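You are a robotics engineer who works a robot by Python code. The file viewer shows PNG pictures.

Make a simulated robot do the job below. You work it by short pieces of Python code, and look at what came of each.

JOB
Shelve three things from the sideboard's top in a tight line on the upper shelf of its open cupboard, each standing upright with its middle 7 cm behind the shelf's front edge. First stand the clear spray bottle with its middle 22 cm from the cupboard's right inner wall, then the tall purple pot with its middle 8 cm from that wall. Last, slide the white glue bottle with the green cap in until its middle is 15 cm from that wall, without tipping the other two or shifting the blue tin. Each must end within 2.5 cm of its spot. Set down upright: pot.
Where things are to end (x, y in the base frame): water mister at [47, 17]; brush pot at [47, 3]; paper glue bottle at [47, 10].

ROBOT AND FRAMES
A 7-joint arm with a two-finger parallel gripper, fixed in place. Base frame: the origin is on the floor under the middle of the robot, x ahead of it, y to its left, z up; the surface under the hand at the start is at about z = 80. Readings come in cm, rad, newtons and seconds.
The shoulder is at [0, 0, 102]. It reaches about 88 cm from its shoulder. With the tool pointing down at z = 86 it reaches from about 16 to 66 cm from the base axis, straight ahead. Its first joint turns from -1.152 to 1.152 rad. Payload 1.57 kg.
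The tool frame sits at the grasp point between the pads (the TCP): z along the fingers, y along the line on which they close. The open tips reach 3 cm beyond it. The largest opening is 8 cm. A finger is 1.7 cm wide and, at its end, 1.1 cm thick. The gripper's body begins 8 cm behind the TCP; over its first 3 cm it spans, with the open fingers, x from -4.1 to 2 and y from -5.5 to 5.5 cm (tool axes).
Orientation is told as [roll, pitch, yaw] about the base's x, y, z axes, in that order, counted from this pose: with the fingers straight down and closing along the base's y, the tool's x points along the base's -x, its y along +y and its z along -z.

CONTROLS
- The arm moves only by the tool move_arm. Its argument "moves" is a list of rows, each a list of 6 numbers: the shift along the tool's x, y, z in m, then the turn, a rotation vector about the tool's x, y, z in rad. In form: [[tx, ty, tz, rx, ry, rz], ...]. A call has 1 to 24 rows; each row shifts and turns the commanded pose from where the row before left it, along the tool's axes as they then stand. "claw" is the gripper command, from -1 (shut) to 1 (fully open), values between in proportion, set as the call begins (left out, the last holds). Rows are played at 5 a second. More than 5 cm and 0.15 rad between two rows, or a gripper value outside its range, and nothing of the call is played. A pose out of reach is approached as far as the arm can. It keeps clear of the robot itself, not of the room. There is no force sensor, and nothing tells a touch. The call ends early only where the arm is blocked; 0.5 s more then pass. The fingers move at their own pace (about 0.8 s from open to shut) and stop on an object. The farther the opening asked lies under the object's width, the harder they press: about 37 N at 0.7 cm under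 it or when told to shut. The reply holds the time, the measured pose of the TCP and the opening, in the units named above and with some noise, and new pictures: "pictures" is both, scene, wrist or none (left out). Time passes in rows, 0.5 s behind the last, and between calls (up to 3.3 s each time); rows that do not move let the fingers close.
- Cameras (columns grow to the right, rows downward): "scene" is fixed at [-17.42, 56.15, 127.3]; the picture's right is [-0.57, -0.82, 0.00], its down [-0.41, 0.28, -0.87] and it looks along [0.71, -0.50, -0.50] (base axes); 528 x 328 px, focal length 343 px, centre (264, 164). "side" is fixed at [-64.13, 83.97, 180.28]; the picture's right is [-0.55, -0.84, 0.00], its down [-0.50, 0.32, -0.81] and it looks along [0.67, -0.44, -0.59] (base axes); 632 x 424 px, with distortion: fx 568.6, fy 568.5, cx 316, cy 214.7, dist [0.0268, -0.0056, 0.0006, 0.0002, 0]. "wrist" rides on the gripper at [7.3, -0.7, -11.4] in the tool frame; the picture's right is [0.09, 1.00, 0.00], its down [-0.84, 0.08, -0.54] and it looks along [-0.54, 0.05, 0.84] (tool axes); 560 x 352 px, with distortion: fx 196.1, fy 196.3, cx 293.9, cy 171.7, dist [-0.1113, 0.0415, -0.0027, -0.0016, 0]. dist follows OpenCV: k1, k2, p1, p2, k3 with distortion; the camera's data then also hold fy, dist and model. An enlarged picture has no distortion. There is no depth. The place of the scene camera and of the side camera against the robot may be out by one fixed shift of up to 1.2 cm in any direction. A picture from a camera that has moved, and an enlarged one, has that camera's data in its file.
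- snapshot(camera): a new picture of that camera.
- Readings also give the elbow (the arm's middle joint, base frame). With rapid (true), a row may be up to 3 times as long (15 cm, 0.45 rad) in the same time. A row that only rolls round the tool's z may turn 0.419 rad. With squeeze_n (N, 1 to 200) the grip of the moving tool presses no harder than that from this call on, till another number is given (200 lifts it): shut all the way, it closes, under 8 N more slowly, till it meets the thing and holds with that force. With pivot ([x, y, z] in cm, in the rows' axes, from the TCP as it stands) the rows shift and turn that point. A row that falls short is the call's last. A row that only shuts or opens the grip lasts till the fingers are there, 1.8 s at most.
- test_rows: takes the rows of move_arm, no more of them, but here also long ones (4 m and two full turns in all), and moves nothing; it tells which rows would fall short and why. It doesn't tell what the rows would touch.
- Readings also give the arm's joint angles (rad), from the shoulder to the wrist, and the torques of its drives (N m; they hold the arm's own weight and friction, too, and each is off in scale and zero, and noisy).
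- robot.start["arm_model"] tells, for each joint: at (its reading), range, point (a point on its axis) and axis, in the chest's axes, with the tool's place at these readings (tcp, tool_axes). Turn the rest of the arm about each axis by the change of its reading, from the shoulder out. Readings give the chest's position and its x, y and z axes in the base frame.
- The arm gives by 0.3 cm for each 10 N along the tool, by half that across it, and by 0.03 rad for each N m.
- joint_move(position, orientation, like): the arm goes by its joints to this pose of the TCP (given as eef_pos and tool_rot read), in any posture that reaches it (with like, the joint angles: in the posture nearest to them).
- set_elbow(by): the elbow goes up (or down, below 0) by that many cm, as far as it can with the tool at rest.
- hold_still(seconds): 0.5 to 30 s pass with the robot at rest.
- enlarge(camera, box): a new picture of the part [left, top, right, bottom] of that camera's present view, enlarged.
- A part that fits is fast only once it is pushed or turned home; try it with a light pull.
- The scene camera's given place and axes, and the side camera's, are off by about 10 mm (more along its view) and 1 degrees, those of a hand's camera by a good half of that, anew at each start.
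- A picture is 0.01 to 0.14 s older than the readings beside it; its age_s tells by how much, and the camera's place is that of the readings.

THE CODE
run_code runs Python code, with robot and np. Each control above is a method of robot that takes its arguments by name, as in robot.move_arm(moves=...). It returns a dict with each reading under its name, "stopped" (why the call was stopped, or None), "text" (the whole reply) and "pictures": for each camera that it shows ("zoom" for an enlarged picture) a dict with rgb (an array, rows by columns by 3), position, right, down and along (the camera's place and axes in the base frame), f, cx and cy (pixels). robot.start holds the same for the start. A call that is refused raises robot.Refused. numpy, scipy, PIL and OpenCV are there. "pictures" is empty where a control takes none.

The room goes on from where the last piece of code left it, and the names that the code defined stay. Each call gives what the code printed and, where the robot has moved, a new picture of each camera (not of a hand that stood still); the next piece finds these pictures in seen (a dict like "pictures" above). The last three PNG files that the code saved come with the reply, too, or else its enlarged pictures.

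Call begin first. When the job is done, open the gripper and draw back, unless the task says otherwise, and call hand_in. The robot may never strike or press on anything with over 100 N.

Request:
begin()

```text
The code runs in /workdir/runs/start0.
time_s: 0.0
eef_pos: [36.33, 7.38, 102.21]
tool_rot: [0.0, 0.001, 0.0]
gripper_width: 8.0
joint angles: [-0.195, 0.093, 0.264, 1.754, 0.0, 1.031, 0.195]
joint torques: [0.21, -7.36, -6.35, -3.35, -0.02, 0.02, 0.04]
elbow: [10.54, 2.14, 136.7]
chest position: [0.05, 0.02, 101.99]
chest axes: [[1.0, 0.0, 0.0], [0.0, 1.0, 0.0], [0.0, 0.0, 1.0]]
at 0 s; pictures: scene, wrist, side
```

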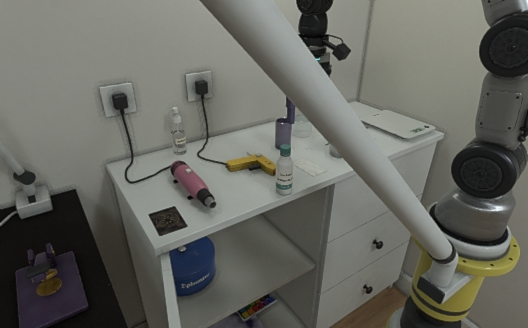

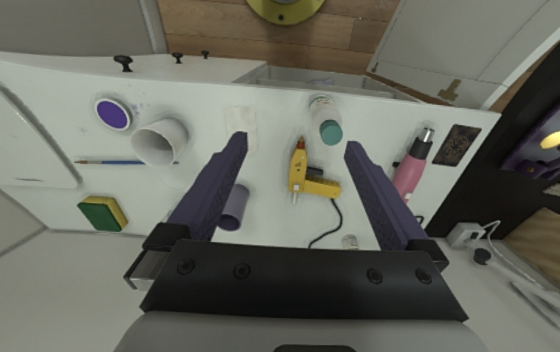

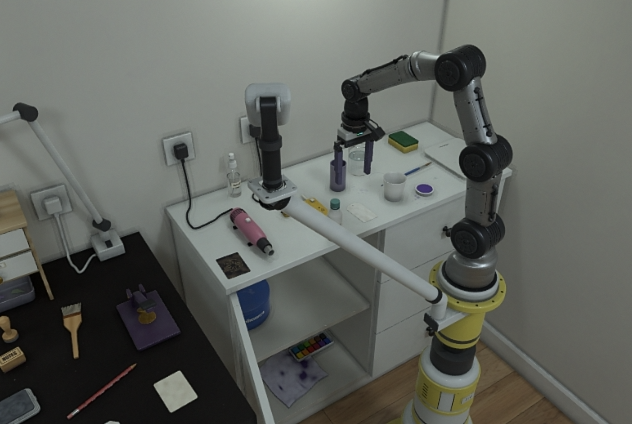

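```python
import pprint
s=robot.start
for k,v in s.items():
    if k!='pictures': print(k, v)
for k,p in s['pictures'].items():
    print(k,{a:b for a,b in p.items() if a!='rgb'})
print([m for m in dir(robot) if not m.startswith('_')])
r=robot.enlarge(camera='scene',box=[130,80,350,230])
r=robot.enlarge(camera='scene',box=[130,180,350,328])
r=robot.enlarge(camera='side',box=[200,120,440,280])
```

```text
stopped None
text time_s: 0.0
eef_pos: [36.33, 7.38, 102.21]
tool_rot: [0.0, 0.001, 0.0]
gripper_width: 8.0
joint angles: [-0.195, 0.093, 0.264, 1.754, 0.0, 1.031, 0.195]
joint torques: [0.21, -7.36, -6.35, -3.35, -0.02, 0.02, 0.04]
elbow: [10.54, 2.14, 136.7]
chest position: [0.05, 0.02, 101.99]
chest axes: [[1.0, 0.0, 0.0], [0.0, 1.0, 0.0], [0.0, 0.0, 1.0]]
time_s 0.0
eef_pos [36.33, 7.38, 102.21]
tool_rot [0.0, 0.001, 0.0]
gripper_width 8.0
joint angles [-0.195, 0.093, 0.264, 1.754, 0.0, 1.031, 0.195]
joint torques [0.21, -7.36, -6.35, -3.35, -0.02, 0.02, 0.04]
elbow [10.54, 2.14, 136.7]
chest position [0.05, 0.02, 101.99]
chest axes [[1.0, 0.0, 0.0], [0.0, 1.0, 0.0], [0.0, 0.0, 1.0]]
arm_model {'at': [-0.19618, 0.09215, 0.26354, 1.75406, 0.0, 1.03184, 0.19618], 'range': [[-1.11701, 1.11701], [-1.46608, 2.05949], [-0.45379, 1.65806], [0.03491, 2.56563], [-2.86234, 2.86234], [-2.00713, 2.00713], [-3.00197, 3.00197]], 'point': [[0.0, 0.0, -11.8], [0.0, 0.0, 0.0], [1.67, 0.33, 18.4], [10.61, 2.11, 34.73], [19.88, 3.95, 32.42], [36.5, 7.26, 22.29], [36.5, 7.25, 15.69]], 'axis': [[0.0, 0.0, -1.0], [-0.1949, 0.9808, 0.0], [-0.1949, 0.9808, 0.0], [-0.1949, 0.9808, 0.0], [0.8418, 0.1673, -0.5131], [-0.195, 0.9808, -0.0001], [0.0001, -0.0001, -1.0]], 'slides': [False, False, False, False, False, False, False], 'tcp': [36.5, 7.25, 0.19], 'tool_axes': [[-1.0, 0.0, -0.0001], [0.0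, 1.0, -0.0001], [0.0001, -0.0001, -1.0]]}
scene {'position': array([-17.42,  56.15, 127.3 ]), 'right': array([-0.5736, -0.8191,  0.    ]), 'down': array([-0.4061,  0.2844, -0.8684]), 'along': array([ 0.7114, -0.4982, -0.4958]), 'f': 343.1, 'cx': 264.0, 'cy': 164.0, 'age_s': 0.08}
wrist {'position': array([ 29.13,   6.66, 113.58]), 'right': array([-9.110e-02,  9.958e-01,  8.000e-04]), 'down': array([0.8366, 0.076 , 0.5425]), 'along': array([ 0.5401,  0.0502, -0.84  ]), 'f': 196.1, 'cx': 293.9, 'cy': 171.7, 'fy': 196.3, 'dist': array([-0.1113,  0.0415, -0.0027, -0.0016,  0.    ]), 'model': 'radial', 'age_s': 0.041}
side {'position': array([-64.13,  83.97, 180.28]), 'right': array([-0.5467, -0.8373,  0.    ]), 'down': array([-0.4963,  0.324 , -0.8054]), 'along': array([ 0.6744, -0.4404, -0.5927]), 'f': 568.6, 'cx': 316.0, 'cy': 214.7, 'fy': 568.5, 'dist': array([ 0.0268, -0.0056,  0.0006,  0.0002,  0.    ]), 'model': 'radial', 'age_s': 0.078}
['Refused', 'start']
at 0 s; pictures: 002_zoom.png, 003_zoom.png, 004_zoom.png
```

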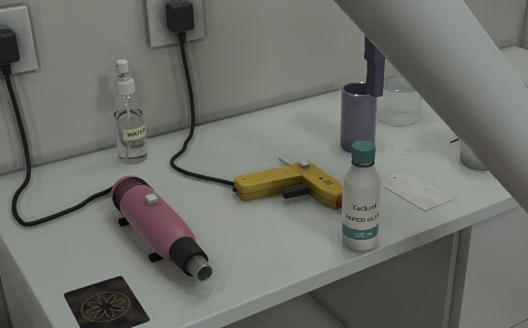

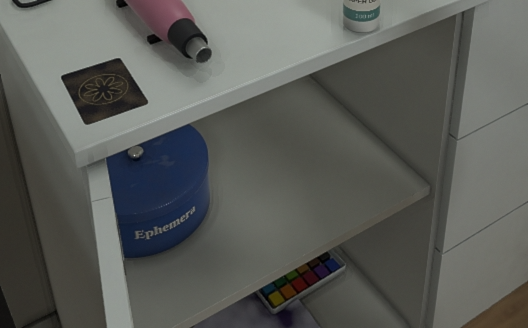

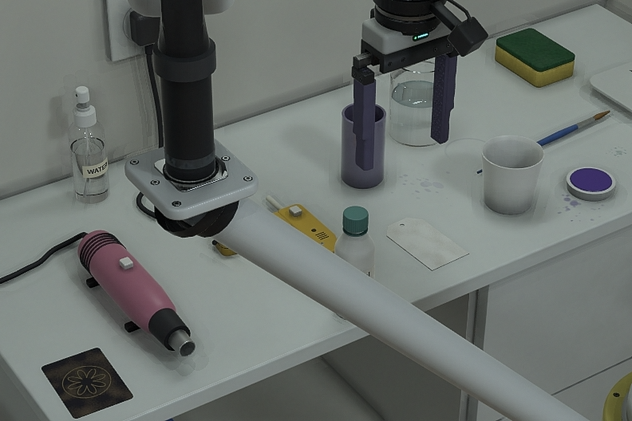

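```python
import cv2
from PIL import Image, ImageDraw
from scipy.spatial.transform import Rotation as Rot
np.set_printoptions(precision=3,suppress=True)
R0=np.diag([-1.,1,-1])
def rpy2R(r): return Rot.from_euler('xyz',r).as_matrix()@R0
def R2rpy(R): return Rot.from_matrix(R@R0.T).as_euler('xyz')
def Kof(p): return np.array([[p['f'],0,p['cx']],[0,p.get('fy',p['f']),p['cy']],[0,0,1.]])
def Dof(p): return np.array(p.get('dist',np.zeros(5)),float)
def Cof(p): return np.array([p['right'],p['down'],p['along']])
def ray(p,u,v):
    xy=cv2.undistortPointsIter(np.array([[[u,v]]],float),Kof(p),Dof(p),None,None,(3,100,1e-9))[0,0]
    d=Cof(p).T@np.array([xy[0],xy[1],1]); return np.array(p['position'],float),d/np.linalg.norm(d)
def proj(p,X):
    X=np.atleast_2d(np.array(X,float)); c=(X-p['position'])@Cof(p).T
    return cv2.projectPoints(c,np.zeros(3),np.zeros(3),Kof(p),Dof(p))[0][:,0]
def onpl(p,u,v,val,ax=2):
    o,d=ray(p,u,v); return o+d*(val-o[ax])/d[ax]
def tri(obs):
    A=np.zeros((3,3));b=np.zeros(3);rs=[]
    for p,u,v in obs:
        o,d=ray(p,u,v);M=np.eye(3)-np.outer(d,d);A+=M;b+=M@o;rs.append((o,M))
    X=np.linalg.solve(A,b); return X,[round(float(np.linalg.norm(M@(X-o))),2) for o,M in rs]
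S=robot.start['pictures']
def big(p,name,k=2,box=None):
    im=Image.fromarray(p['rgb'])
    if box: im=im.crop(box)
    im.resize((im.width*k,im.height*k),Image.LANCZOS).save(name)
big(S['wrist'],'w.png',3);big(S['side'],'s.png',2);big(S['scene'],'c.png',3)
for n,(u,v) in dict(glue=(284,191),pot=(283,146),mister=(180,152),corner=(156,250),backcorner=(107,166)).items():
    print(n,onpl(S['scene'],u,v,80))
```

```text
glue [36.744 12.252 80.   ]
pot [56.217 -2.521 80.   ]
mister [70.593 24.889 80.   ]
corner [34.965 44.941 80.   ]
backcorner [74.326 44.654 80.   ]
at 0 s; pictures: w.png, s.png, c.png
```

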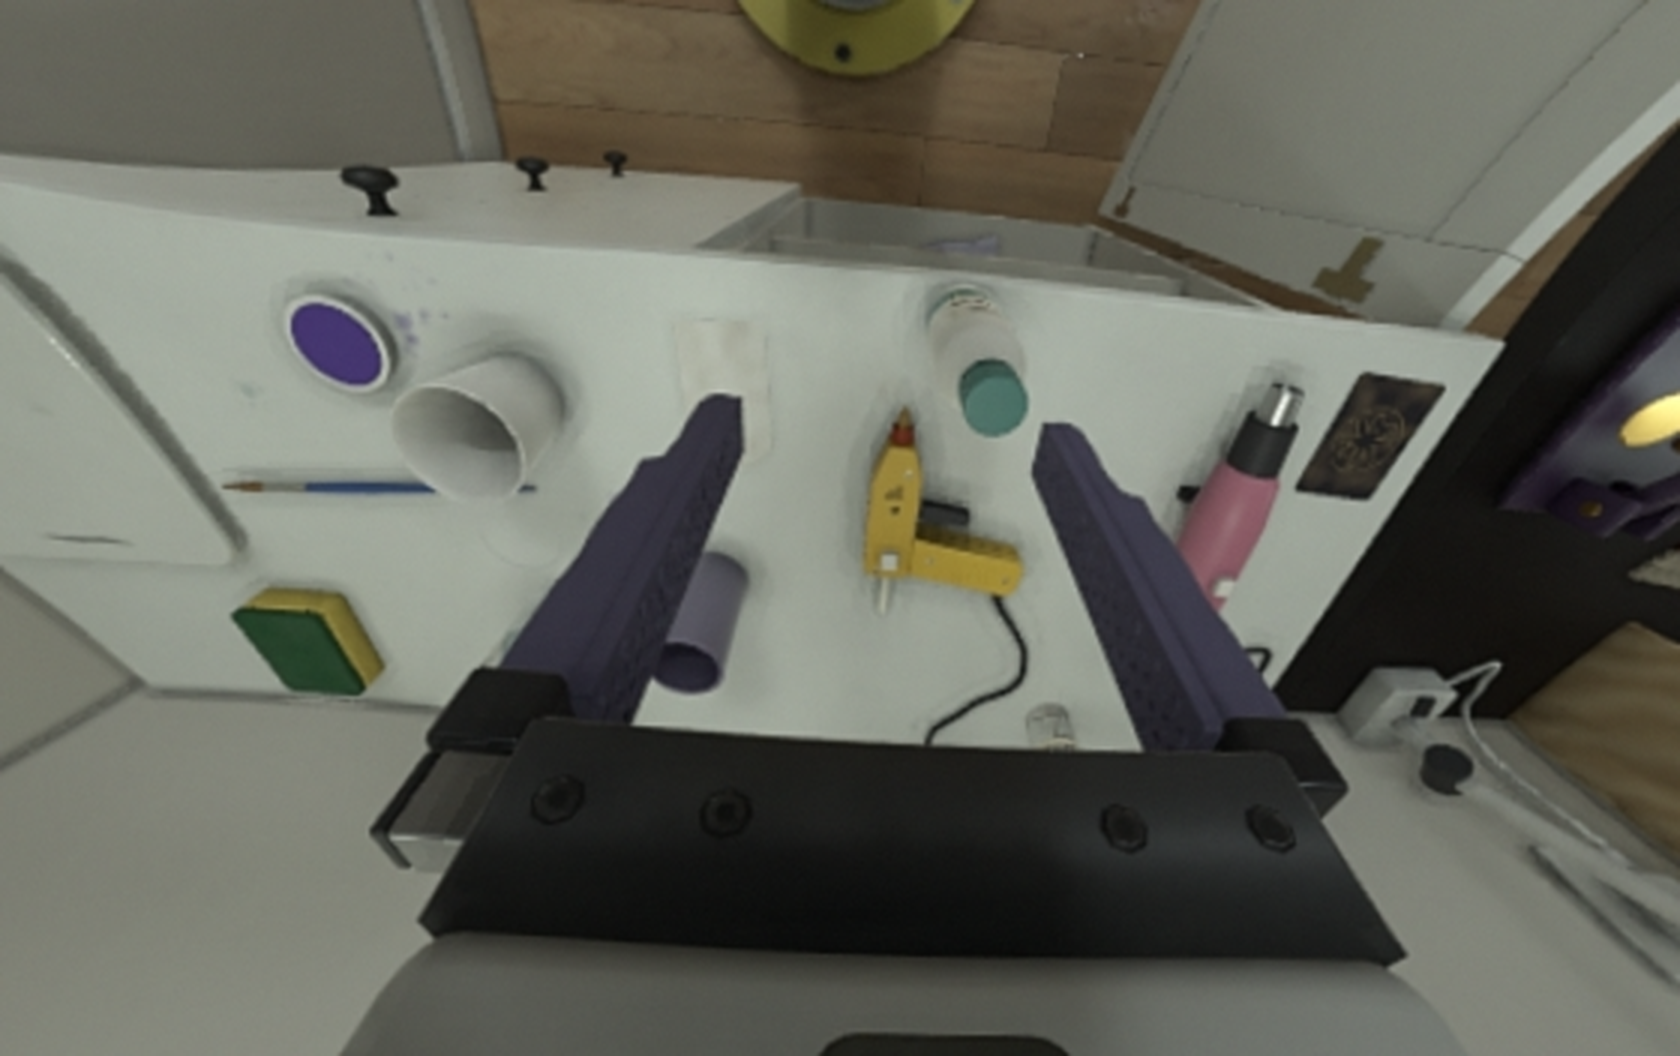

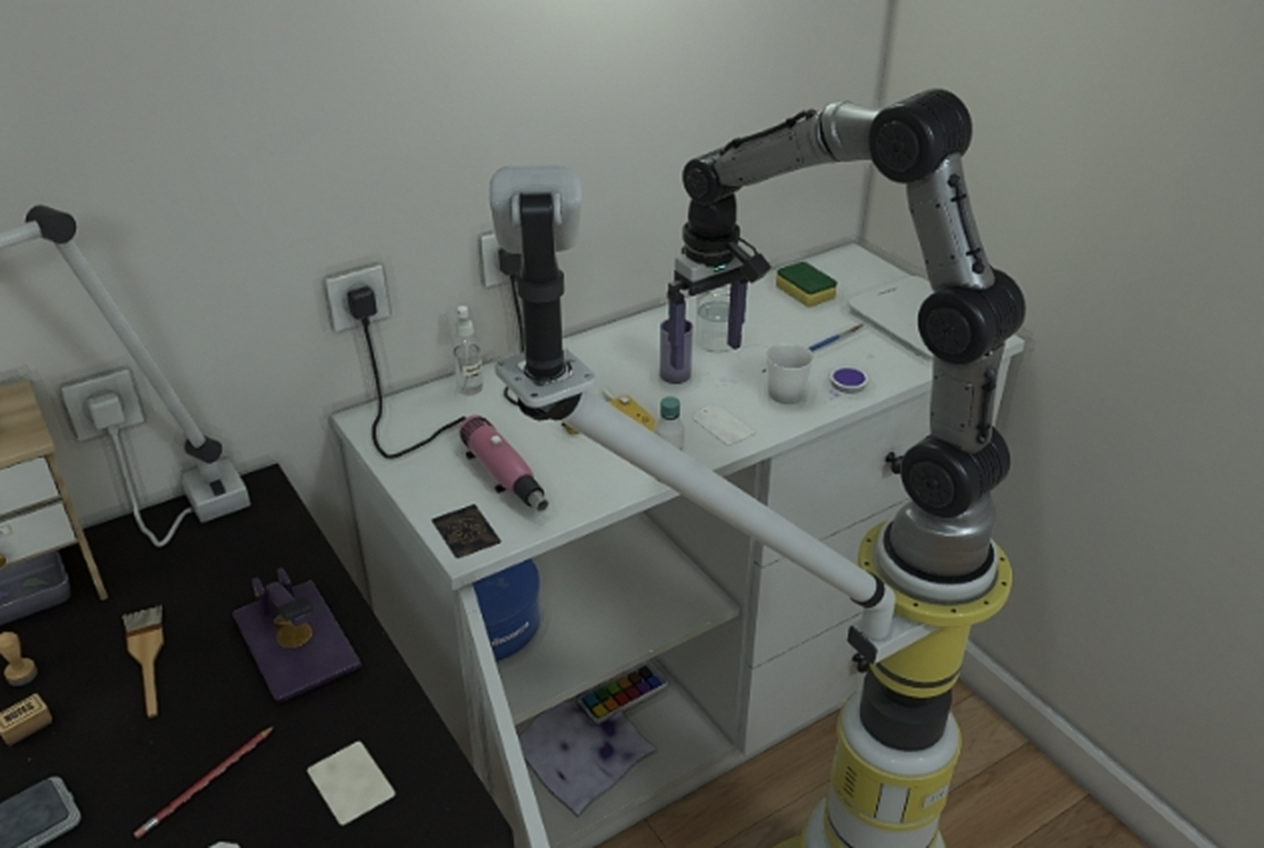

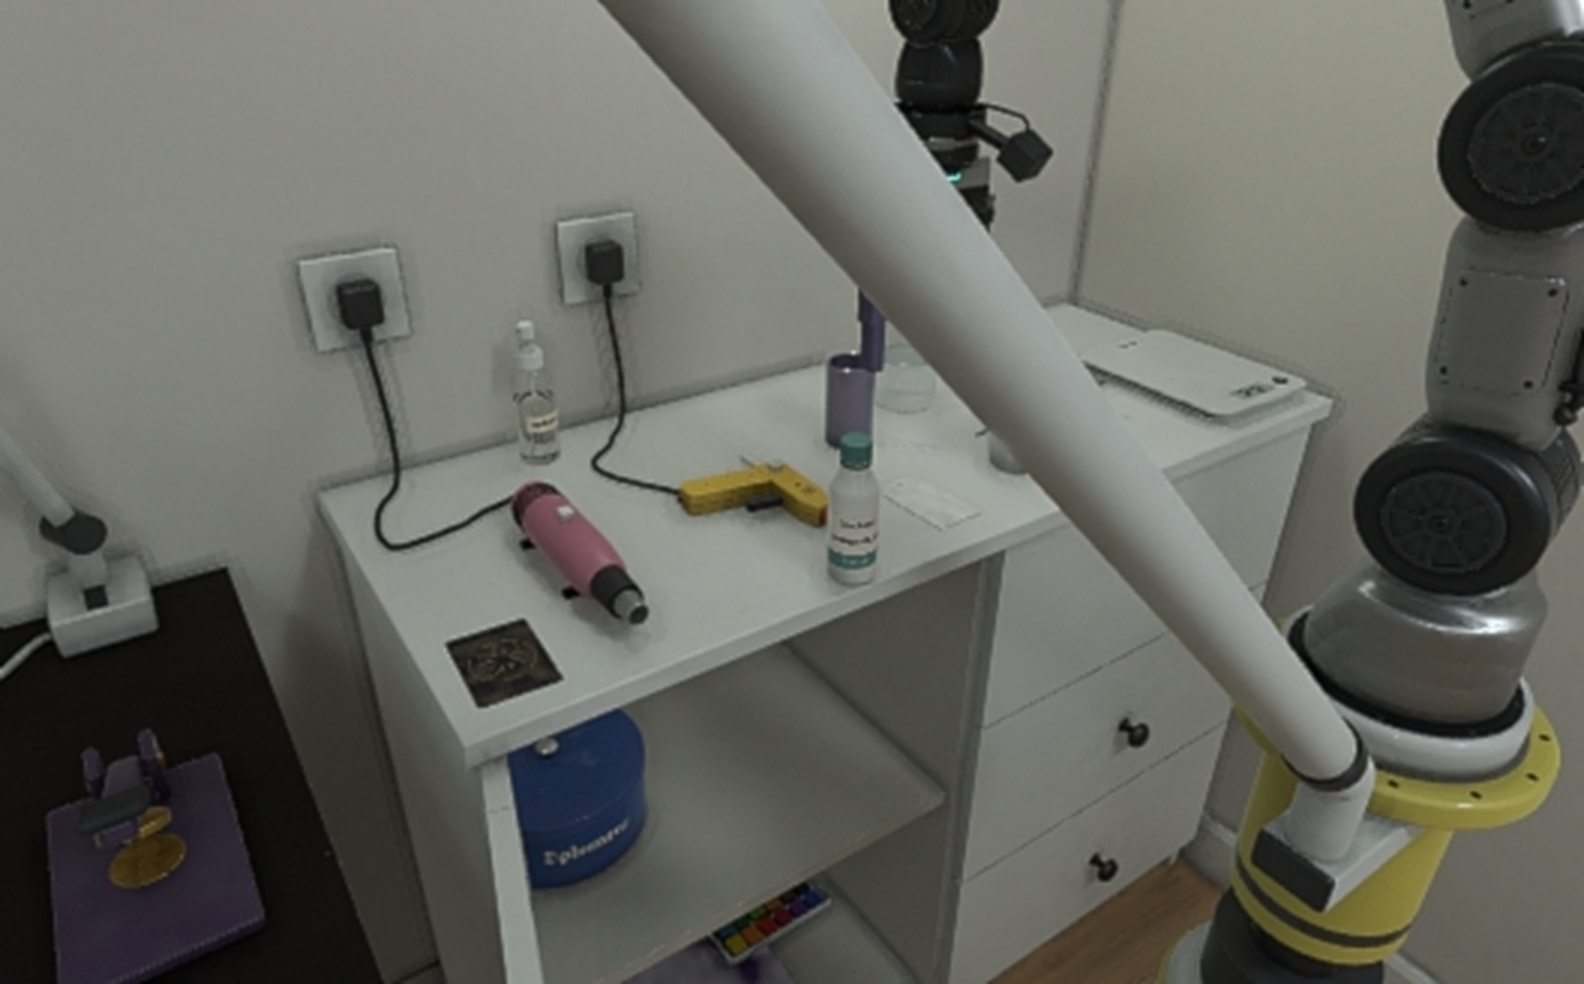

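```python
def W(u,v,p=None,k=3): return (p or S['wrist'],(u+.5)/k-.5,(v+.5)/k-.5)
def C(u,v): return (S['scene'],(u+.5)/3-.5,(v+.5)/3-.5)
def D(u,v): return (S['side'],(u+.5)/2-.5,(v+.5)/2-.5)
F=dict(corner=[W(1503,343),C(467,750),D(453,582)],
 gluecap=[W(994,403),C(856,441),D(670,403)],
 shelfFR=[W(775,236),C(942,795),D(738,609)],
 shelfFR2=[C(942,795),D(738,609)],
 coasterFL=[W(1445,386),C(480,707),D(458,557)],
 coasterFR=[W(1363,373),C(562,679),D(500,541)],
 coasterBR=[W(1297,490),C(525,619),D(475,504)],
 potrim=[W(686,668),C(849,361),D(676,326)],
 mistertop=[C(525,324),D(463,309)],
 misterbase=[W(1048,722),C(540,455),D(470,387)],
 backcorner=[C(319,493),D(331,414)],
 knob=[W(370,178),D(893,462)],
 knob2=[W(532,166),C(1135,733)],
 tinknob=[C(546,745)],
 paint=[W(338,342),D(850,377)],
 )
for k,o in F.items():
    if len(o)>1: print(k,*tri(o), [onpl(*a,80).round(1) for a in o])
```

```text
corner [35.053 45.511 80.036] [0.18, 0.48, 0.55] [array([34.9, 45.4, 80. ]), array([35.1, 45. , 80. ]), array([35.3, 46. , 80. ])]
gluecap [37.432 11.724 92.298] [0.16, 0.56, 0.66] [array([42. , 14.7, 80. ]), array([55.5, -2.7, 80. ]), array([52.7,  0.8, 80. ])]
shelfFR [38.951 -3.921 44.027] [0.49, 0.82, 0.47] [array([33.7,  1.4, 80. ]), array([14.7, 22.5, 80. ]), array([11.9, 18.9, 80. ])]
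shelfFR2 [45.355 -9.647 35.366] [0.45, 0.45] [array([14.7, 22.5, 80. ]), array([11.9, 18.9, 80. ])]
coasterFL [37.986 43.324 80.559] [0.39, 0.3, 0.58] [array([37.8, 43.6, 80. ]), array([38.6, 42.9, 80. ]), array([39.1, 43.4, 80. ])]
coasterFR [37.743 37.47  80.48 ] [0.37, 0.23, 0.57] [array([37.5, 37.6, 80. ]), array([38.1, 37.1, 80. ]), array([38.9, 37.5, 80. ])]
coasterBR [46.029 36.915 80.548] [0.26, 0.39, 0.62] [array([46. , 37.2, 80. ]), array([46.3, 36.5, 80. ]), array([47.4, 36.8, 80. ])]
potrim [57.905 -3.421 88.529] [0.4, 0.71, 1.05] [array([67.3, -6.3, 80. ]), array([ 72.7, -15.1,  80. ]), array([ 70.9, -13. ,  80. ])]
mistertop [78.969 21.844 90.558] [0.16, 0.16] [array([106.8,  11.7,  80. ]), array([95.8, 14.7, 80. ])]
misterbase [71.015 25.219 80.7  ] [0.27, 0.67, 0.86] [array([71.5, 25.6, 80. ]), array([71.1, 24.8, 80. ]), array([73.4, 24.6, 80. ])]
backcorner [85.784 43.396 74.806] [0.06, 0.06] [array([75.6, 44.6, 80. ]), array([78.3, 45.5, 80. ])]
knob [ 33.486 -29.439  68.034] [0.14, 0.14] [array([ 32.4, -19.8,  80. ]), array([ 23.1, -17.5,  80. ])]
knob2 [ 33.978 -30.229  42.506] [0.84, 0.84] [array([ 31.2, -11.1,  80. ]), array([11.4,  8.5, 80. ])]
paint [ 40.729 -24.307  81.812] [0.59, 0.59] [array([ 41.3, -25.2,  80. ]), array([ 43. , -27.2,  80. ])]
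at 0 s; pictures: none, as the robot has not moved
```

```python
AM=robot.start['arm_model']; CH=np.array([0,0,102.])
at=np.array(AM['at']); PT=np.array(AM['point']); AX=np.array(AM['axis']); AX/=np.linalg.norm(AX,axis=1)[:,None]; RG=np.array(AM['range'])
def fk(q):
    R=np.eye(3);t=np.zeros(3);pts=[]
    for i in range(7):
        pts.append(R@PT[i]+t+CH)
        Ri=Rot.from_rotvec(AX[i]*(q[i]-at[i])).as_matrix()
        t=R@(PT[i]-Ri@PT[i])+t; R=R@Ri
    return R@np.array(AM['tcp'])+t+CH, R@np.array(AM['tool_axes']).T, np.array(pts)
from scipy.optimize import least_squares
def TR(down_deg,yaw_deg=0,roll=0):
    # tool pointing 'down_deg' below horizontal, heading yaw
    return Rot.from_euler('z',yaw_deg,degrees=True).as_matrix()@Rot.from_euler('y',-(90-down_deg),degrees=True).as_matrix()@R0@Rot.from_euler('z',roll,degrees=True).as_matrix()
def ik(p,R,q3,q0=None):
    q0=np.array(at if q0 is None else q0,float); idx=[0,1,3,4,5,6]
    def f(x):
        q=np.zeros(7);q[idx]=x;q[2]=q3
        P,Q,_=fk(q); return np.r_[P-p,20*Rot.from_matrix(Q@R.T).as_rotvec()]
    x0=np.clip(q0[idx],RG[idx,0]+1e-3,RG[idx,1]-1e-3)
    r=least_squares(f,x0,bounds=(RG[idx,0],RG[idx,1]))
    q=np.zeros(7);q[idx]=r.x;q[2]=q3
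    return q,np.linalg.norm(r.fun)
def edgeclear(q):
    P,R,pts=fk(q); ch=np.vstack([pts[1:],P]); best=1e9
    for a,b in zip(ch[:-1],ch[1:]):
        for s in np.linspace(0,1,30):
            x=a+(b-a)*s; dx=max(35-x[0],0); dz=max(77.5-x[2],x[2]-80,0)
            best=min(best,np.hypot(dx,dz))
    return best
print(fk(np.zeros(7))[2],fk(np.zeros(7))[0])
for name,p in dict(potplace=[47,3,52],mistplace=[47,17,52],front=[28,5,58],front2=[26,5,80],front3=[26,5,92],glue=[37.4,11.7,87],mist=[71,25,87],pot=[57,-3,87]).items():
    p=np.array(p,float); yaw=np.degrees(np.arctan2(p[1],p[0]))
    for dn in (20,30,40):
        out=[]
        for q3 in (-0.4,0.2,0.8,1.3,1.6):
            q,e=ik(p,TR(dn,yaw),q3,[-np.radians(yaw),0.8,q3,1.2,0,-0.8,0])
            out.append(f"{q3}:"+(f"[{q[1]:.2f},{q[3]:.2f},{q[5]:.2f}] c{edgeclear(q):.1f}" if e<0.05 else f'no({e:.1f})'))
        print(name,dn,' | '.join(out))
```

```text
[[  0.      0.     90.2  ]
 [  0.      0.    102.   ]
 [  0.002  -0.002 120.479]
 [  2.86    0.002 138.961]
 [ -0.008  -0.    148.258]
 [ -0.011   0.007 168.001]
 [ -0.009  -0.002 174.601]] [ -0.009  -0.    190.101]
potplace 20 -0.4:no(0.8) | 0.2:[1.79,1.50,-1.58] c1.8 | 0.8:[1.51,1.06,-1.45] c4.2 | 1.3:[1.34,0.53,-1.25] c8.1 | 1.6:[1.32,0.07,-1.07] c11.3
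potplace 30 -0.4:[1.99,1.91,-1.40] c0.8 | 0.2:[1.69,1.60,-1.39] c1.0 | 0.8:[1.40,1.16,-1.27] c3.3 | 1.3:[1.20,0.67,-1.08] c6.6 | 1.6:[1.15,0.27,-0.92] c8.9
potplace 40 -0.4:[1.89,1.96,-1.18] c0.6 | 0.2:[1.59,1.65,-1.17] c0.7 | 0.8:[1.29,1.22,-1.05] c2.5 | 1.3:[1.09,0.74,-0.86] c5.0 | 1.6:[1.01,0.36,-0.71] c6.7
mistplace 20 -0.4:no(0.4) | 0.2:[1.77,1.43,-1.48] c2.7 | 0.8:[1.50,0.97,-1.36] c5.0 | 1.3:[1.35,0.41,-1.15] c8.8 | 1.6:no(1.1)
mistplace 30 -0.4:[1.97,1.83,-1.31] c1.8 | 0.2:[1.67,1.52,-1.29] c1.9 | 0.8:[1.39,1.07,-1.17] c4.0 | 1.3:[1.21,0.55,-0.97] c7.0 | 1.6:[1.19,0.09,-0.79] c9.2
mistplace 40 -0.4:[1.88,1.87,-1.08] c1.1 | 0.2:[1.58,1.56,-1.07] c1.3 | 0.8:[1.29,1.12,-0.95] c3.0 | 1.3:[1.10,0.62,-0.76] c5.1 | 1.6:[1.06,0.19,-0.59] c6.8
front 20 -0.4:no(4.6) | 0.2:no(3.1) | 0.8:no(2.0) | 1.3:[1.31,1.25,-1.94] c13.5 | 1.6:[1.15,0.98,-1.81] c16.6
front 30 -0.4:no(2.0) | 0.2:no(1.3) | 0.8:[1.49,1.76,-1.96] c9.3 | 1.3:[1.18,1.38,-1.76] c13.5 | 1.6:[0.99,1.13,-1.62] c16.3
front 40 -0.4:[2.03,2.53,-1.90] c7.0 | 0.2:[1.73,2.23,-1.88] c7.2 | 0.8:[1.36,1.85,-1.74] c10.1 | 1.3:[1.03,1.48,-1.54] c13.9 | 1.6:[0.82,1.24,-1.40] c16.7
front2 20 -0.4:no(11.5) | 0.2:no(5.9) | 0.8:no(3.3) | 1.3:no(1.3) | 1.6:[0.25,1.96,-1.89] c9.0
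front2 30 -0.4:no(13.7) | 0.2:no(7.8) | 0.8:no(1.4) | 1.3:[0.38,2.21,-1.79] c9.0 | 1.6:[-0.08,2.06,-1.49] c9.0
front2 40 -0.4:no(15.9) | 0.2:no(9.5) | 0.8:[0.71,2.54,-1.78] c9.0 | 1.3:[0.06,2.24,-1.33] c9.0 | 1.6:[-0.43,2.10,-1.00] c9.0
front3 20 -0.4:no(18.9) | 0.2:no(12.9) | 0.8:no(5.2) | 1.3:[-0.45,2.46,-1.39] c15.0 | 1.6:[-1.47,2.41,-0.62] c15.0
front3 30 -0.4:no(16.5) | 0.2:no(10.6) | 0.8:no(3.3) | 1.3:[-0.93,2.42,-0.69] c15.0 | 1.6:no(1.4)
front3 40 -0.4:no(14.0) | 0.2:no(8.1) | 0.8:no(0.8) | 1.3:[-1.10,2.31,-0.24] c15.0 | 1.6:no(1.7)
glue 20 -0.4:no(10.8) | 0.2:no(2.4) | 0.8:[0.41,2.28,-1.57] c7.0 | 1.3:[-0.06,1.96,-1.28] c7.0 | 1.6:[-0.38,1.78,-1.08] c7.0
glue 30 -0.4:no(9.1) | 0.2:no(1.7) | 0.8:[0.22,2.26,-1.19] c7.0 | 1.3:[-0.24,1.94,-0.91] c7.0 | 1.6:[-0.55,1.76,-0.71] c7.0
glue 40 -0.4:no(6.7) | 0.2:[0.51,2.56,-1.00] c7.0 | 0.8:[0.08,2.20,-0.81] c7.0 | 1.3:[-0.35,1.87,-0.55] c7.0 | 1.6:[-0.65,1.68,-0.36] c7.0
mist 20 -0.4:[1.32,1.56,-0.56] c7.0 | 0.2:[1.02,1.25,-0.54] c7.0 | 0.8:[0.77,0.75,-0.40] c7.0 | 1.3:[0.70,0.06,-0.14] c7.0 | 1.6:no(4.7)
mist 30 -0.4:[1.28,1.49,-0.27] c7.0 | 0.2:[0.98,1.17,-0.26] c7.0 | 0.8:[0.75,0.66,-0.12] c7.0 | 1.3:no(1.0) | 1.6:no(5.6)
mist 40 -0.4:[1.28,1.36,0.03] c7.0 | 0.2:[0.98,1.04,0.04] c7.0 | 0.8:[0.77,0.49,0.21] c7.0 | 1.3:no(2.7) | 1.6:no(7.0)
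pot 20 -0.4:[1.09,2.35,-1.11] c7.0 | 0.2:[0.78,2.04,-1.10] c7.0 | 0.8:[0.44,1.65,-0.97] c7.0 | 1.3:[0.15,1.26,-0.79] c7.0 | 1.6:[-0.02,0.98,-0.65] c7.0
pot 30 -0.4:[1.00,2.31,-0.81] c7.0 | 0.2:[0.70,2.00,-0.80] c7.0 | 0.8:[0.36,1.61,-0.67] c7.0 | 1.3:[0.08,1.21,-0.49] c7.0 | 1.6:[-0.08,0.93,-0.35] c7.0
pot 40 -0.4:[0.94,2.23,-0.50] c7.0 | 0.2:[0.64,1.92,-0.49] c7.0 | 0.8:[0.31,1.52,-0.37] c7.0 | 1.3:[0.05,1.11,-0.18] c7.0 | 1.6:[-0.10,0.81,-0.05] c7.0
at 0 s; pictures: none, as the robot has not moved
```

```python
ST={'p':np.array([36.4,7.3,102.2]),'R':R0.copy(),'r':robot.start}
def rows_to(p0,Ra,p1,Rb,step=3.0,rstep=0.1):
    p0=np.array(p0,float);p1=np.array(p1,float)
    rv=Rot.from_matrix(Ra.T@Rb).as_rotvec()
    n=int(max(1,np.ceil(np.linalg.norm(p1-p0)/step),np.ceil(np.linalg.norm(rv)/rstep)))
    rows=[];R=Ra.copy()
    for i in range(n):
        rows.append([float(x) for x in np.r_[R.T@((p1-p0)/n)/100,rv/n]])
        R=R@Rot.from_rotvec(rv/n).as_matrix()
    return rows
def show(r):
    q=r['joint angles']
    print('t',r['time_s'],'p',r['eef_pos'],'rpy',r['tool_rot'],'w',r['gripper_width'],'q',q,'tq',r['joint torques'],'edge %.1f'%edgeclear(np.array(q)),'STOP '+str(r['stopped']) if r['stopped'] else '')
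def sync(r):
    ST['r']=r; ST['p']=np.array(r['eef_pos'],float); ST['R']=rpy2R(r['tool_rot'])
def go(p=None,R=None,step=3.0,rstep=0.1,pictures='none',quiet=False,**kw):
    p=ST['p'] if p is None else np.array(p,float); R=ST['R'] if R is None else R
    rows=rows_to(ST['p'],ST['R'],p,R,step,rstep)
    for i in range(0,len(rows),24):
        r=robot.move_arm(moves=rows[i:i+24],pictures=pictures if i+24>=len(rows) else 'none',**kw)
        ST['r']=r
        if r['stopped']:
            show(r);print(r['text']);sync(r);raise RuntimeError('stopped')
    ST['p']=p.copy();ST['R']=R.copy()
    if not quiet: show(r)
    e=np.linalg.norm(np.array(r['eef_pos'])-p)
    if e>0.6: print('  !! off by',np.array(r['eef_pos'])-p, r['text'])
    return r
def test(p,R):
    r=robot.test_rows(moves=rows_to(ST['p'],ST['R'],p,R,5,0.15)[:24]); return r
r=test([36,7,102],TR(40,11)); print(r)
Z={}
def zoom(name,cam,box):
    r=robot.enlarge(camera=cam,box=[int(b) for b in box]); Z[name]=r['pictures']['zoom']; return Z[name]
z=zoom('a_glue','wrist',[270,75,380,165]); print({k:v for k,v in z.items() if k!='rgb'},z['rgb'].shape)
z=zoom('a_pot','wrist',[190,165,290,245])
z=zoom('a_shelf','wrist',[220,45,420,120])
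```

```text
{'stopped': None, 'text': 'every row is in reach', 'every row is in reach': '', 'pictures': {}}
{'position': array([ 29.13,   6.66, 113.58]), 'right': array([-0.091,  0.996,  0.001]), 'down': array([0.837, 0.076, 0.542]), 'along': array([ 0.54,  0.05, -0.84]), 'f': 730.9, 'cx': 157.6, 'cy': 374.7, 'age_s': 0.041} (350, 560, 3)
at 0 s; pictures: scene, wrist, side, 006_zoom.png, 007_zoom.png, 008_zoom.png
```

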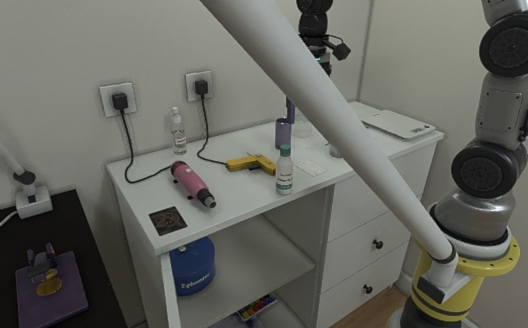

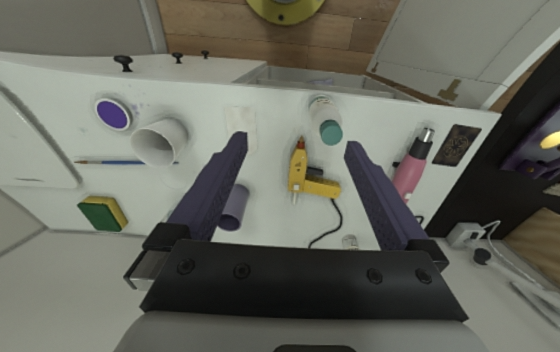

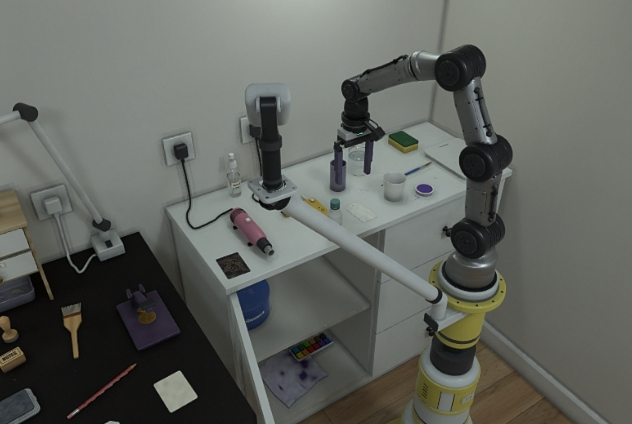

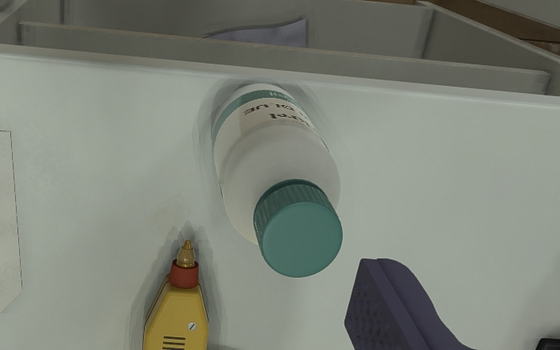

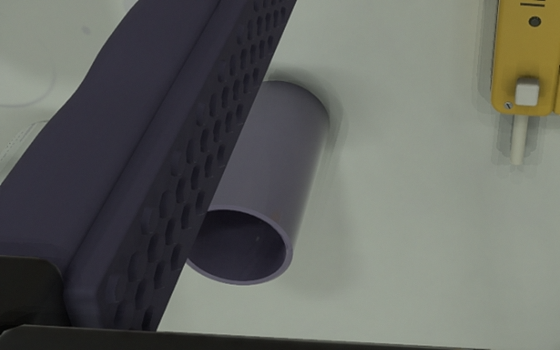

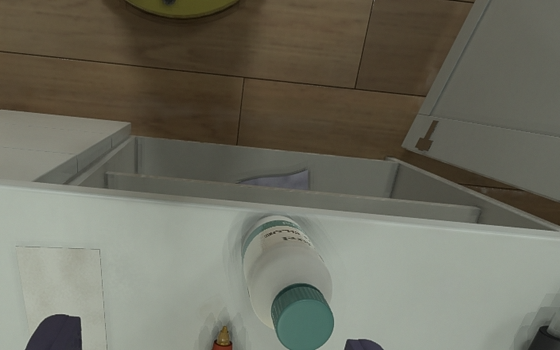

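```python
def zoomat(name,X,half=40,cam='wrist',pic=None):
    p=pic or robot.snapshot(camera=cam)['pictures'][cam]
    u,v=proj(p,X)[0]; H,Wd=p['rgb'].shape[:2]
    hw=half*Wd/H
    u=np.clip(u,hw,Wd-hw);v=np.clip(v,half,H-half)
    return zoom(name,cam,[u-hw,v-half,u+hw,v+half])
r=go([54,19,104],TR(65,19),pictures='wrist'); Z['b']=r['pictures']['wrist']
zoomat('b_mist',[71,25,87],55,pic=Z['b'])
zoomat('b_pot',[57,-3,85],55,pic=Z['b'])
print(Z['b']['position'],Z['b_mist']['position'])
```

```text
t 2.1 p [54.18, 19.24, 103.85] rpy [-0.005, -0.437, 0.333] w 8.0 q [-0.342, 0.401, 0.216, 1.349, -0.01, 0.738, 0.016] tq [0.05, -11.64, -8.11, -3.75, -0.04, -0.4, 0.05] edge 23.9 
[ 43.57  14.82 111.28] [ 43.57  14.82 111.28]
at 2 s; pictures: scene, wrist, side, 011_zoom.png, 012_zoom.png
```

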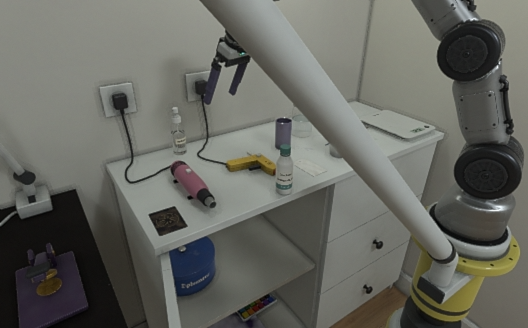

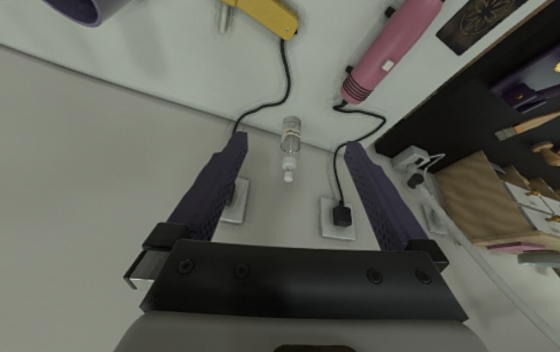

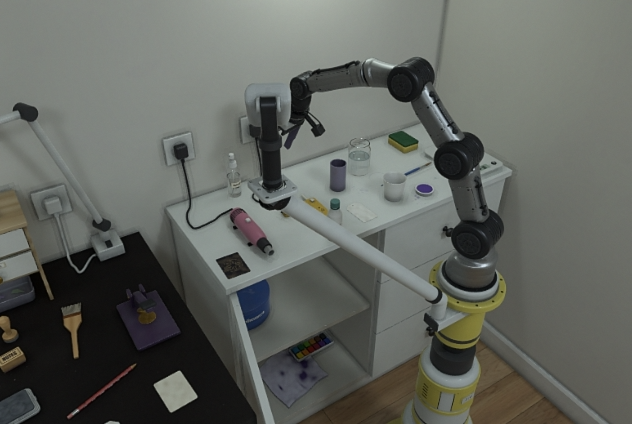

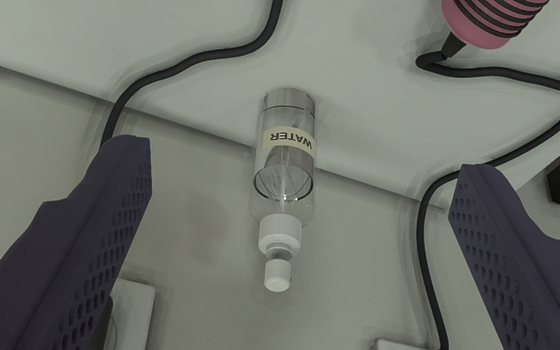

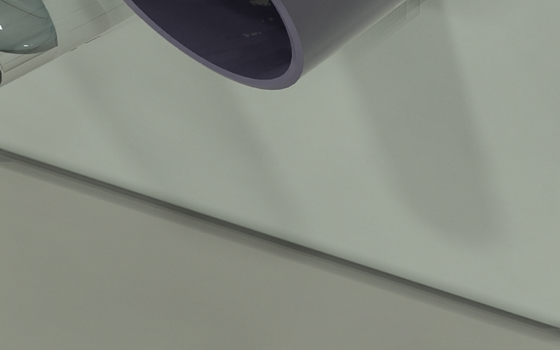

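```python
r=go([50,4,102],TR(35,6),pictures='wrist'); Z['c']=r['pictures']['wrist']
zoomat('c_mist',[71,25,87],45,pic=Z['c'])
zoomat('c_pot',[57,-3,85],60,pic=Z['c'])
ps=[robot.hold_still(seconds=0.5) for i in range(6)]
print(np.mean([p['eef_pos'] for p in ps],0),np.std([p['eef_pos'] for p in ps],0),np.mean([p['tool_rot'] for p in ps],0),R2rpy(ST['R']))
print(fk(np.mean([p['joint angles'] for p in ps],0))[0],np.std([p['joint angles'] for p in ps],0))
```

```text
t 4.0 p [50.03, 3.86, 102.05] rpy [0.001, -0.961, 0.102] w 8.0 q [-0.061, -0.019, 0.534, 1.927, -0.134, -0.262, 0.106] tq [0.0, -7.34, -6.9, -2.98, 0.02, -0.77, 0.04] edge 22.1 
[ 50.03   3.88 102.04] [0. 0. 0.] [ 0.001 -0.961  0.104] [ 0.    -0.96   0.105]
[ 50.141   3.923 102.097] [0.    0.001 0.    0.    0.    0.    0.   ]
at 7 s; pictures: scene, wrist, side, 015_zoom.png, 016_zoom.png
```

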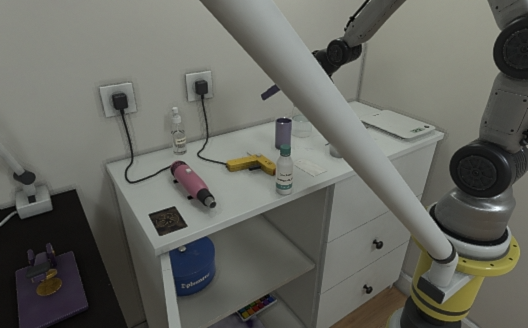

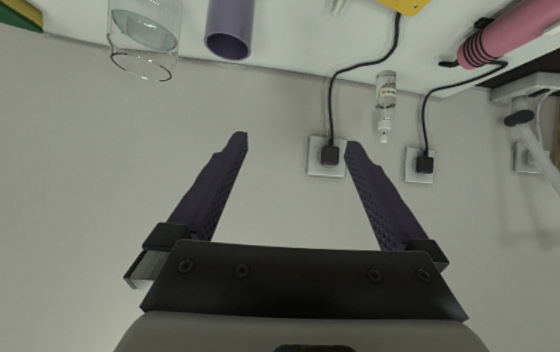

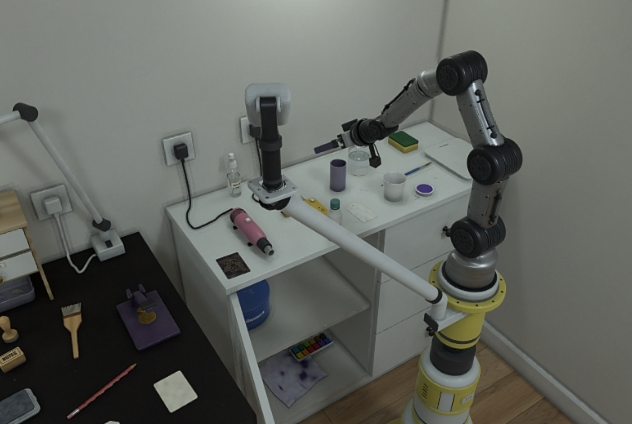

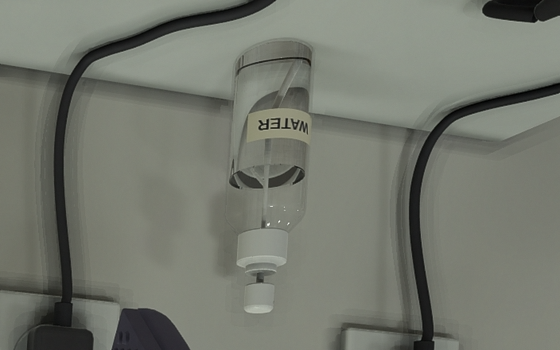

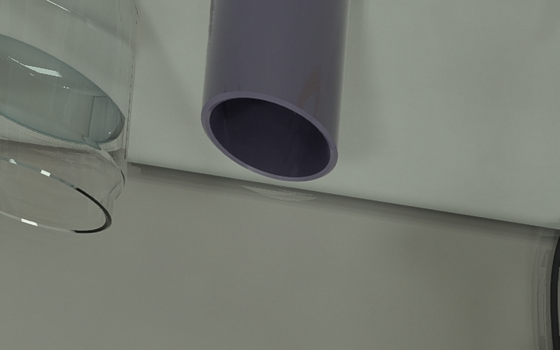

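```python
print('mist top',tri([(Z['b_mist'],277,284),(Z['c_mist'],258,308)]), tri([(Z['b_mist'],277,284),(Z['c_mist'],258,308),C(525,324)]))
print('mist base near',onpl(Z['b_mist'],290,87,80),onpl(Z['c_mist'],277,39,80))
print('pot rim',tri([(Z['a_pot'],239,247),(Z['c_pot'],270,136)]))
for z in (88.5,89,89.5,90):
    print(z,onpl(Z['c_pot'],202,115,z),onpl(Z['c_pot'],338,158,z),onpl(Z['c_pot'],250,92,z),onpl(Z['c_pot'],295,181,z))
print('pot base',onpl(Z['a_pot'],280,81,80),onpl(Z['a_pot'],329,115,80))
# finger tips in tool frame
p=Z['b']; r_=np.array([54.18,19.24,103.85]); Rr=rpy2R([-0.005,-0.437,0.333])
print('cam in tool',Rr.T@(p['position']-r_))
tips=[[x,y,3] for y in (-4,4) for x in (.85,-.85)]
print(proj(Z['b_mist'],np.array(tips)@Rr.T+r_))
zoom('b_f','wrist',[220,110,380,210])
r_=np.array([50.03,3.88,102.04]);Rr=rpy2R([0.001,-0.961,0.104])
im=Z['b_f']['rgb'].copy(); im=cv2.resize(im,None,fx=2,fy=2,interpolation=cv2.INTER_CUBIC)
for u,v in proj(Z['b_f'],np.array(tips+[[0,0,0],[0,4,0],[0,-4,0]])@Rr.T+r_): cv2.circle(im,(int(2*u),int(2*v)),3,(255,0,0),-1)
Image.fromarray(im).save('f.png')
```

```text
mist top (array([72.607, 25.779, 93.516]), [0.01, 0.01]) (array([70.917, 24.84 , 94.045]), [0.57, 0.19, 0.42])
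mist base near [69.868 24.755 80.   ] [69.465 23.907 80.   ]
pot rim (array([57.824, -3.102, 88.525]), [0.23, 0.23])
88.5 [57.487 -5.749 88.5  ] [58.642 -0.747 88.5  ] [55.82  -3.635 88.5  ] [60.795 -2.787 88.5  ]
89 [56.755 -5.484 89.   ] [57.869 -0.657 89.   ] [55.146 -3.443 89.   ] [59.947 -2.625 89.   ]
89.5 [56.023 -5.218 89.5  ] [57.097 -0.566 89.5  ] [54.473 -3.252 89.5  ] [59.099 -2.463 89.5  ]
90 [55.291 -4.952 90.   ] [56.324 -0.476 90.   ] [53.799 -3.06  90.   ] [58.251 -2.301 90.   ]
pot base [55.   -2.93 80.  ] [56.993 -0.526 80.   ]
cam in tool [  7.249  -0.767 -11.583]
[[143.919 150.208]
 [146.515 208.559]
 [449.696 176.191]
 [435.557 231.678]]
at 7 s; pictures: f.png
```

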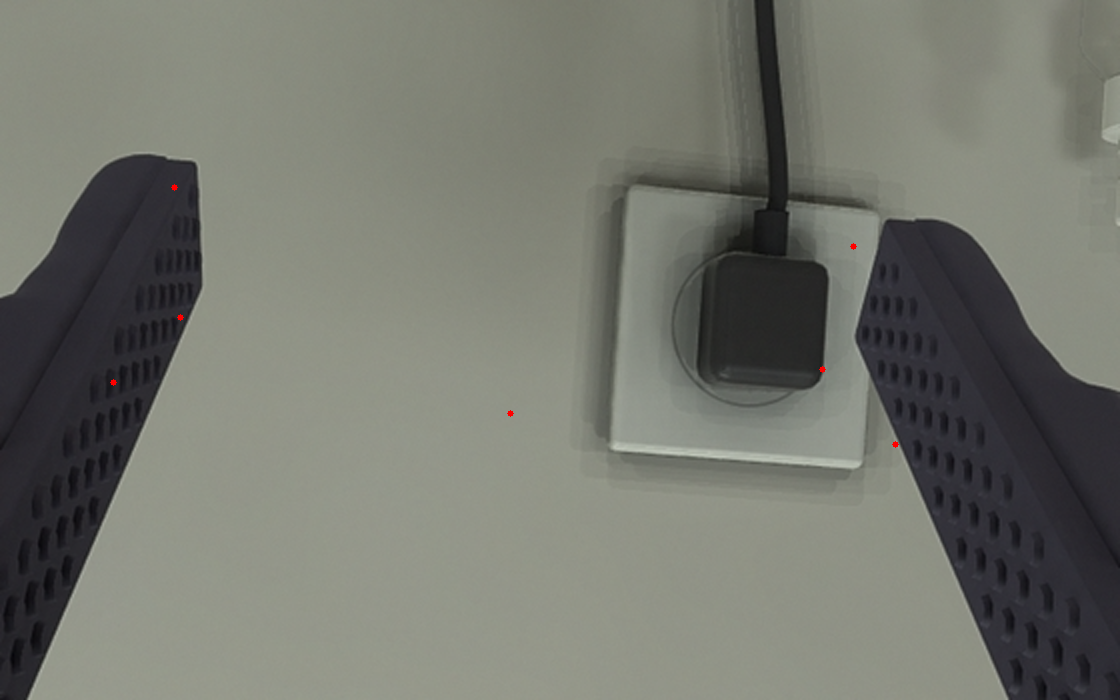

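```python
CAL=np.zeros(6)
def cal(p,c=None):
    c=CAL if c is None else c
    if abs(p['position'][0]+17.42)<.01 or abs(p['position'][0]+64.13)<.01: return p
    q=dict(p); Cm=Cof(p); q['position']=np.array(p['position'])+Cm.T@c[:3]
    Cn=Rot.from_rotvec(c[3:]).as_matrix()@Cm; q['right'],q['down'],q['along']=Cn; return q
tipsW=np.array(tips)@Rr.T+r_
tipobs=np.array([[196,163],[202,287],[887,222],[857,337]])/2
def f(c): return np.r_[(proj(cal(Z['b_f'],c),tipsW)-tipobs).ravel()/1.5,c[:3]/0.4,c[3:]/0.008]
o=least_squares(f,np.zeros(6)); CAL=o.x; print(CAL,o.fun[:8])
print('mist top',tri([(cal(Z['b_mist']),277,284),(cal(Z['c_mist']),258,308)]))
print('mist base near',onpl(cal(Z['b_mist']),290,87,80),onpl(cal(Z['c_mist']),277,39,80))
print('pot rim',tri([(cal(Z['a_pot']),239,247),(cal(Z['c_pot']),270,136)]))
def feas(p,dn,yaw=None):
    p=np.array(p,float); yaw=np.degrees(np.arctan2(p[1],p[0])) if yaw is None else yaw
    out=[]
    for q3 in (0.5,0.8,1.0,1.2,1.4,1.6):
        q,e=ik(p,TR(dn,yaw),q3,[-np.radians(yaw),0.6,q3,1.4,0,-0.9,0])
        out.append(f"{q3}:"+(f"[{q[1]:.2f},{q[3]:.2f},{q[4]:.1f},{q[5]:.2f}]c{edgeclear(q):.1f}" if e<0.05 else f'no'))
    print(p,dn,' '.join(out))
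for p in ([40,18,102],[29,18,100],[29,18,90],[29,18,80],[29,18,70],[29,18,60],[38,17,56],[47,17,54],[29,10,100],[29,10,80],[29,10,60]): feas(p,30)
```

```text
[-0.283  0.207  0.251  0.006  0.003 -0.003] [ 0.415 -1.496  0.337  1.493  0.07  -1.831 -0.936  2.082]
mist top (array([72.788, 25.395, 94.033]), [0.05, 0.05])
mist base near [70.669 24.686 80.   ] [70.658 24.137 80.   ]
pot rim (array([57.337, -3.155, 89.408]), [0.21, 0.21])
[ 40.  18. 102.] 30 0.5:[-0.12,2.22,0.0,-0.51]c22.0 0.8:[-0.33,2.03,0.0,-0.41]c22.0 1.0:[-0.47,1.89,0.0,-0.33]c22.0 1.2:[-0.62,1.75,0.0,-0.23]c22.0 1.4:[-0.78,1.61,0.0,-0.13]c22.0 1.6:[-0.95,1.47,0.0,-0.02]c22.0
[ 29.  18. 100.] 30 0.5:[-0.27,2.55,0.0,-0.68]c20.9 0.8:[-0.53,2.36,0.0,-0.54]c20.9 1.0:[-0.72,2.24,0.0,-0.42]c20.9 1.2:[-0.93,2.11,0.0,-0.29]c20.9 1.4:[-1.15,1.99,0.0,-0.14]c20.9 1.6:[-1.40,1.88,-0.0,0.02]c20.9
[29. 18. 90.] 30 0.5:no 0.8:[0.07,2.45,0.0,-1.22]c11.7 1.0:[-0.14,2.32,0.0,-1.09]c11.7 1.2:[-0.37,2.20,0.0,-0.94]c11.7 1.4:[-0.62,2.08,0.0,-0.77]c11.7 1.6:[-0.91,1.99,0.0,-0.59]c11.7
[29. 18. 80.] 30 0.5:[0.90,2.51,0.0,-1.82]c6.0 0.8:[0.65,2.33,0.0,-1.68]c6.0 1.0:[0.46,2.20,0.0,-1.57]c6.0 1.2:[0.26,2.07,0.0,-1.44]c6.0 1.4:[0.05,1.95,0.0,-1.30]c6.0 1.6:[-0.19,1.84,0.0,-1.16]c6.0
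[29. 18. 70.] 30 0.5:[1.24,2.27,0.0,-1.91]c9.6 0.8:[1.03,2.07,0.0,-1.81]c9.6 1.0:[0.88,1.94,0.0,-1.73]c9.6 1.2:[0.72,1.80,0.0,-1.63]c9.6 1.4:[0.55,1.67,0.0,-1.52]c9.6 1.6:[0.38,1.53,0.0,-1.41]c9.6
[29. 18. 60.] 30 0.5:[1.50,1.96,0.0,-1.86]c11.1 0.8:[1.32,1.75,0.0,-1.78]c12.5 1.0:[1.19,1.61,0.0,-1.71]c13.7 1.2:[1.07,1.46,0.0,-1.63]c15.1 1.4:[0.94,1.29,0.0,-1.54]c16.5 1.6:[0.82,1.12,0.0,-1.44]c17.8
[38. 17. 56.] 30 0.5:[1.48,1.68,0.0,-1.56]c7.0 0.8:[1.32,1.46,0.0,-1.48]c8.2 1.0:[1.21,1.30,0.0,-1.42]c9.3 1.2:[1.11,1.13,0.0,-1.35]c10.4 1.4:[1.01,0.94,0.0,-1.26]c11.7 1.6:[0.93,0.73,0.0,-1.17]c13.0
[47. 17. 54.] 30 0.5:[1.47,1.39,0.0,-1.26]c2.8 0.8:[1.33,1.15,0.0,-1.19]c4.0 1.0:[1.24,0.98,0.0,-1.12]c4.9 1.2:[1.17,0.77,0.0,-1.04]c6.0 1.4:[1.11,0.54,0.0,-0.95]c7.1 1.6:[1.08,0.25,0.0,-0.84]c8.3
[ 29.  10. 100.] 30 0.5:no 0.8:[-0.66,2.46,0.0,-0.51]c20.9 1.0:[-0.87,2.33,0.0,-0.37]c20.9 1.2:[-1.10,2.21,0.0,-0.21]c20.9 1.4:[-1.36,2.10,0.0,-0.04]c20.9 1.6:no
[29. 10. 80.] 30 0.5:no 0.8:[0.77,2.42,0.0,-1.89]c6.0 1.0:[0.56,2.29,0.0,-1.76]c6.0 1.2:[0.34,2.17,0.0,-1.62]c6.0 1.4:[0.10,2.05,0.0,-1.46]c6.0 1.6:[-0.17,1.95,0.0,-1.29]c6.0
[29. 10. 60.] 30 0.5:[1.57,2.01,0.0,-1.99]c8.9 0.8:[1.39,1.81,0.0,-1.90]c10.7 1.0:[1.26,1.66,0.0,-1.83]c12.0 1.2:[1.13,1.51,0.0,-1.75]c13.5 1.4:[1.00,1.36,0.0,-1.66]c15.2 1.6:[0.87,1.19,0.0,-1.56]c17.0
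at 7 s; pictures: none, as the robot has not moved
```

```python
r=go([40,19,104],TR(25,25))
print(r['elbow'])
for q3 in (0.8,1.0,1.2,1.4):
    q,e=ik(ST['p'],ST['R'],q3,r['joint angles']); print(q3,e,fk(q)[2][3])
r=robot.set_elbow(by=-4); show(r); print(r['elbow'])
```

```text
t 8.8 p [39.99, 18.91, 103.96] rpy [-0.015, -1.134, 0.448] w 8.0 q [-0.45, -0.197, 0.586, 2.176, 0.035, -0.56, -0.028] tq [0.58, -4.68, -5.97, -3.08, -0.09, -0.84, 0.05] edge 24.1 
[5.57, 2.44, 136.23]
0.8 3.090296726195206e-14 [  3.974   1.918 134.74 ]
1.0 2.843376301255913e-14 [  2.46    1.188 133.048]
1.2 4.5692543323997954e-11 [  0.901   0.436 130.971]
1.4 8.658937075093993e-13 [ -0.608  -0.291 128.511]
t 10.0 p [40.16, 18.8, 103.97] rpy [-0.012, -1.135, 0.445] w 8.0 q [-0.447, -0.548, 1.075, 1.852, 0.04, -0.372, -0.037] tq [0.09, -3.42, -7.72, -3.36, -0.07, -0.68, 0.01] edge 24.0 
[2.11, 1.02, 132.44]
at 10 s; pictures: scene, wrist, side
```

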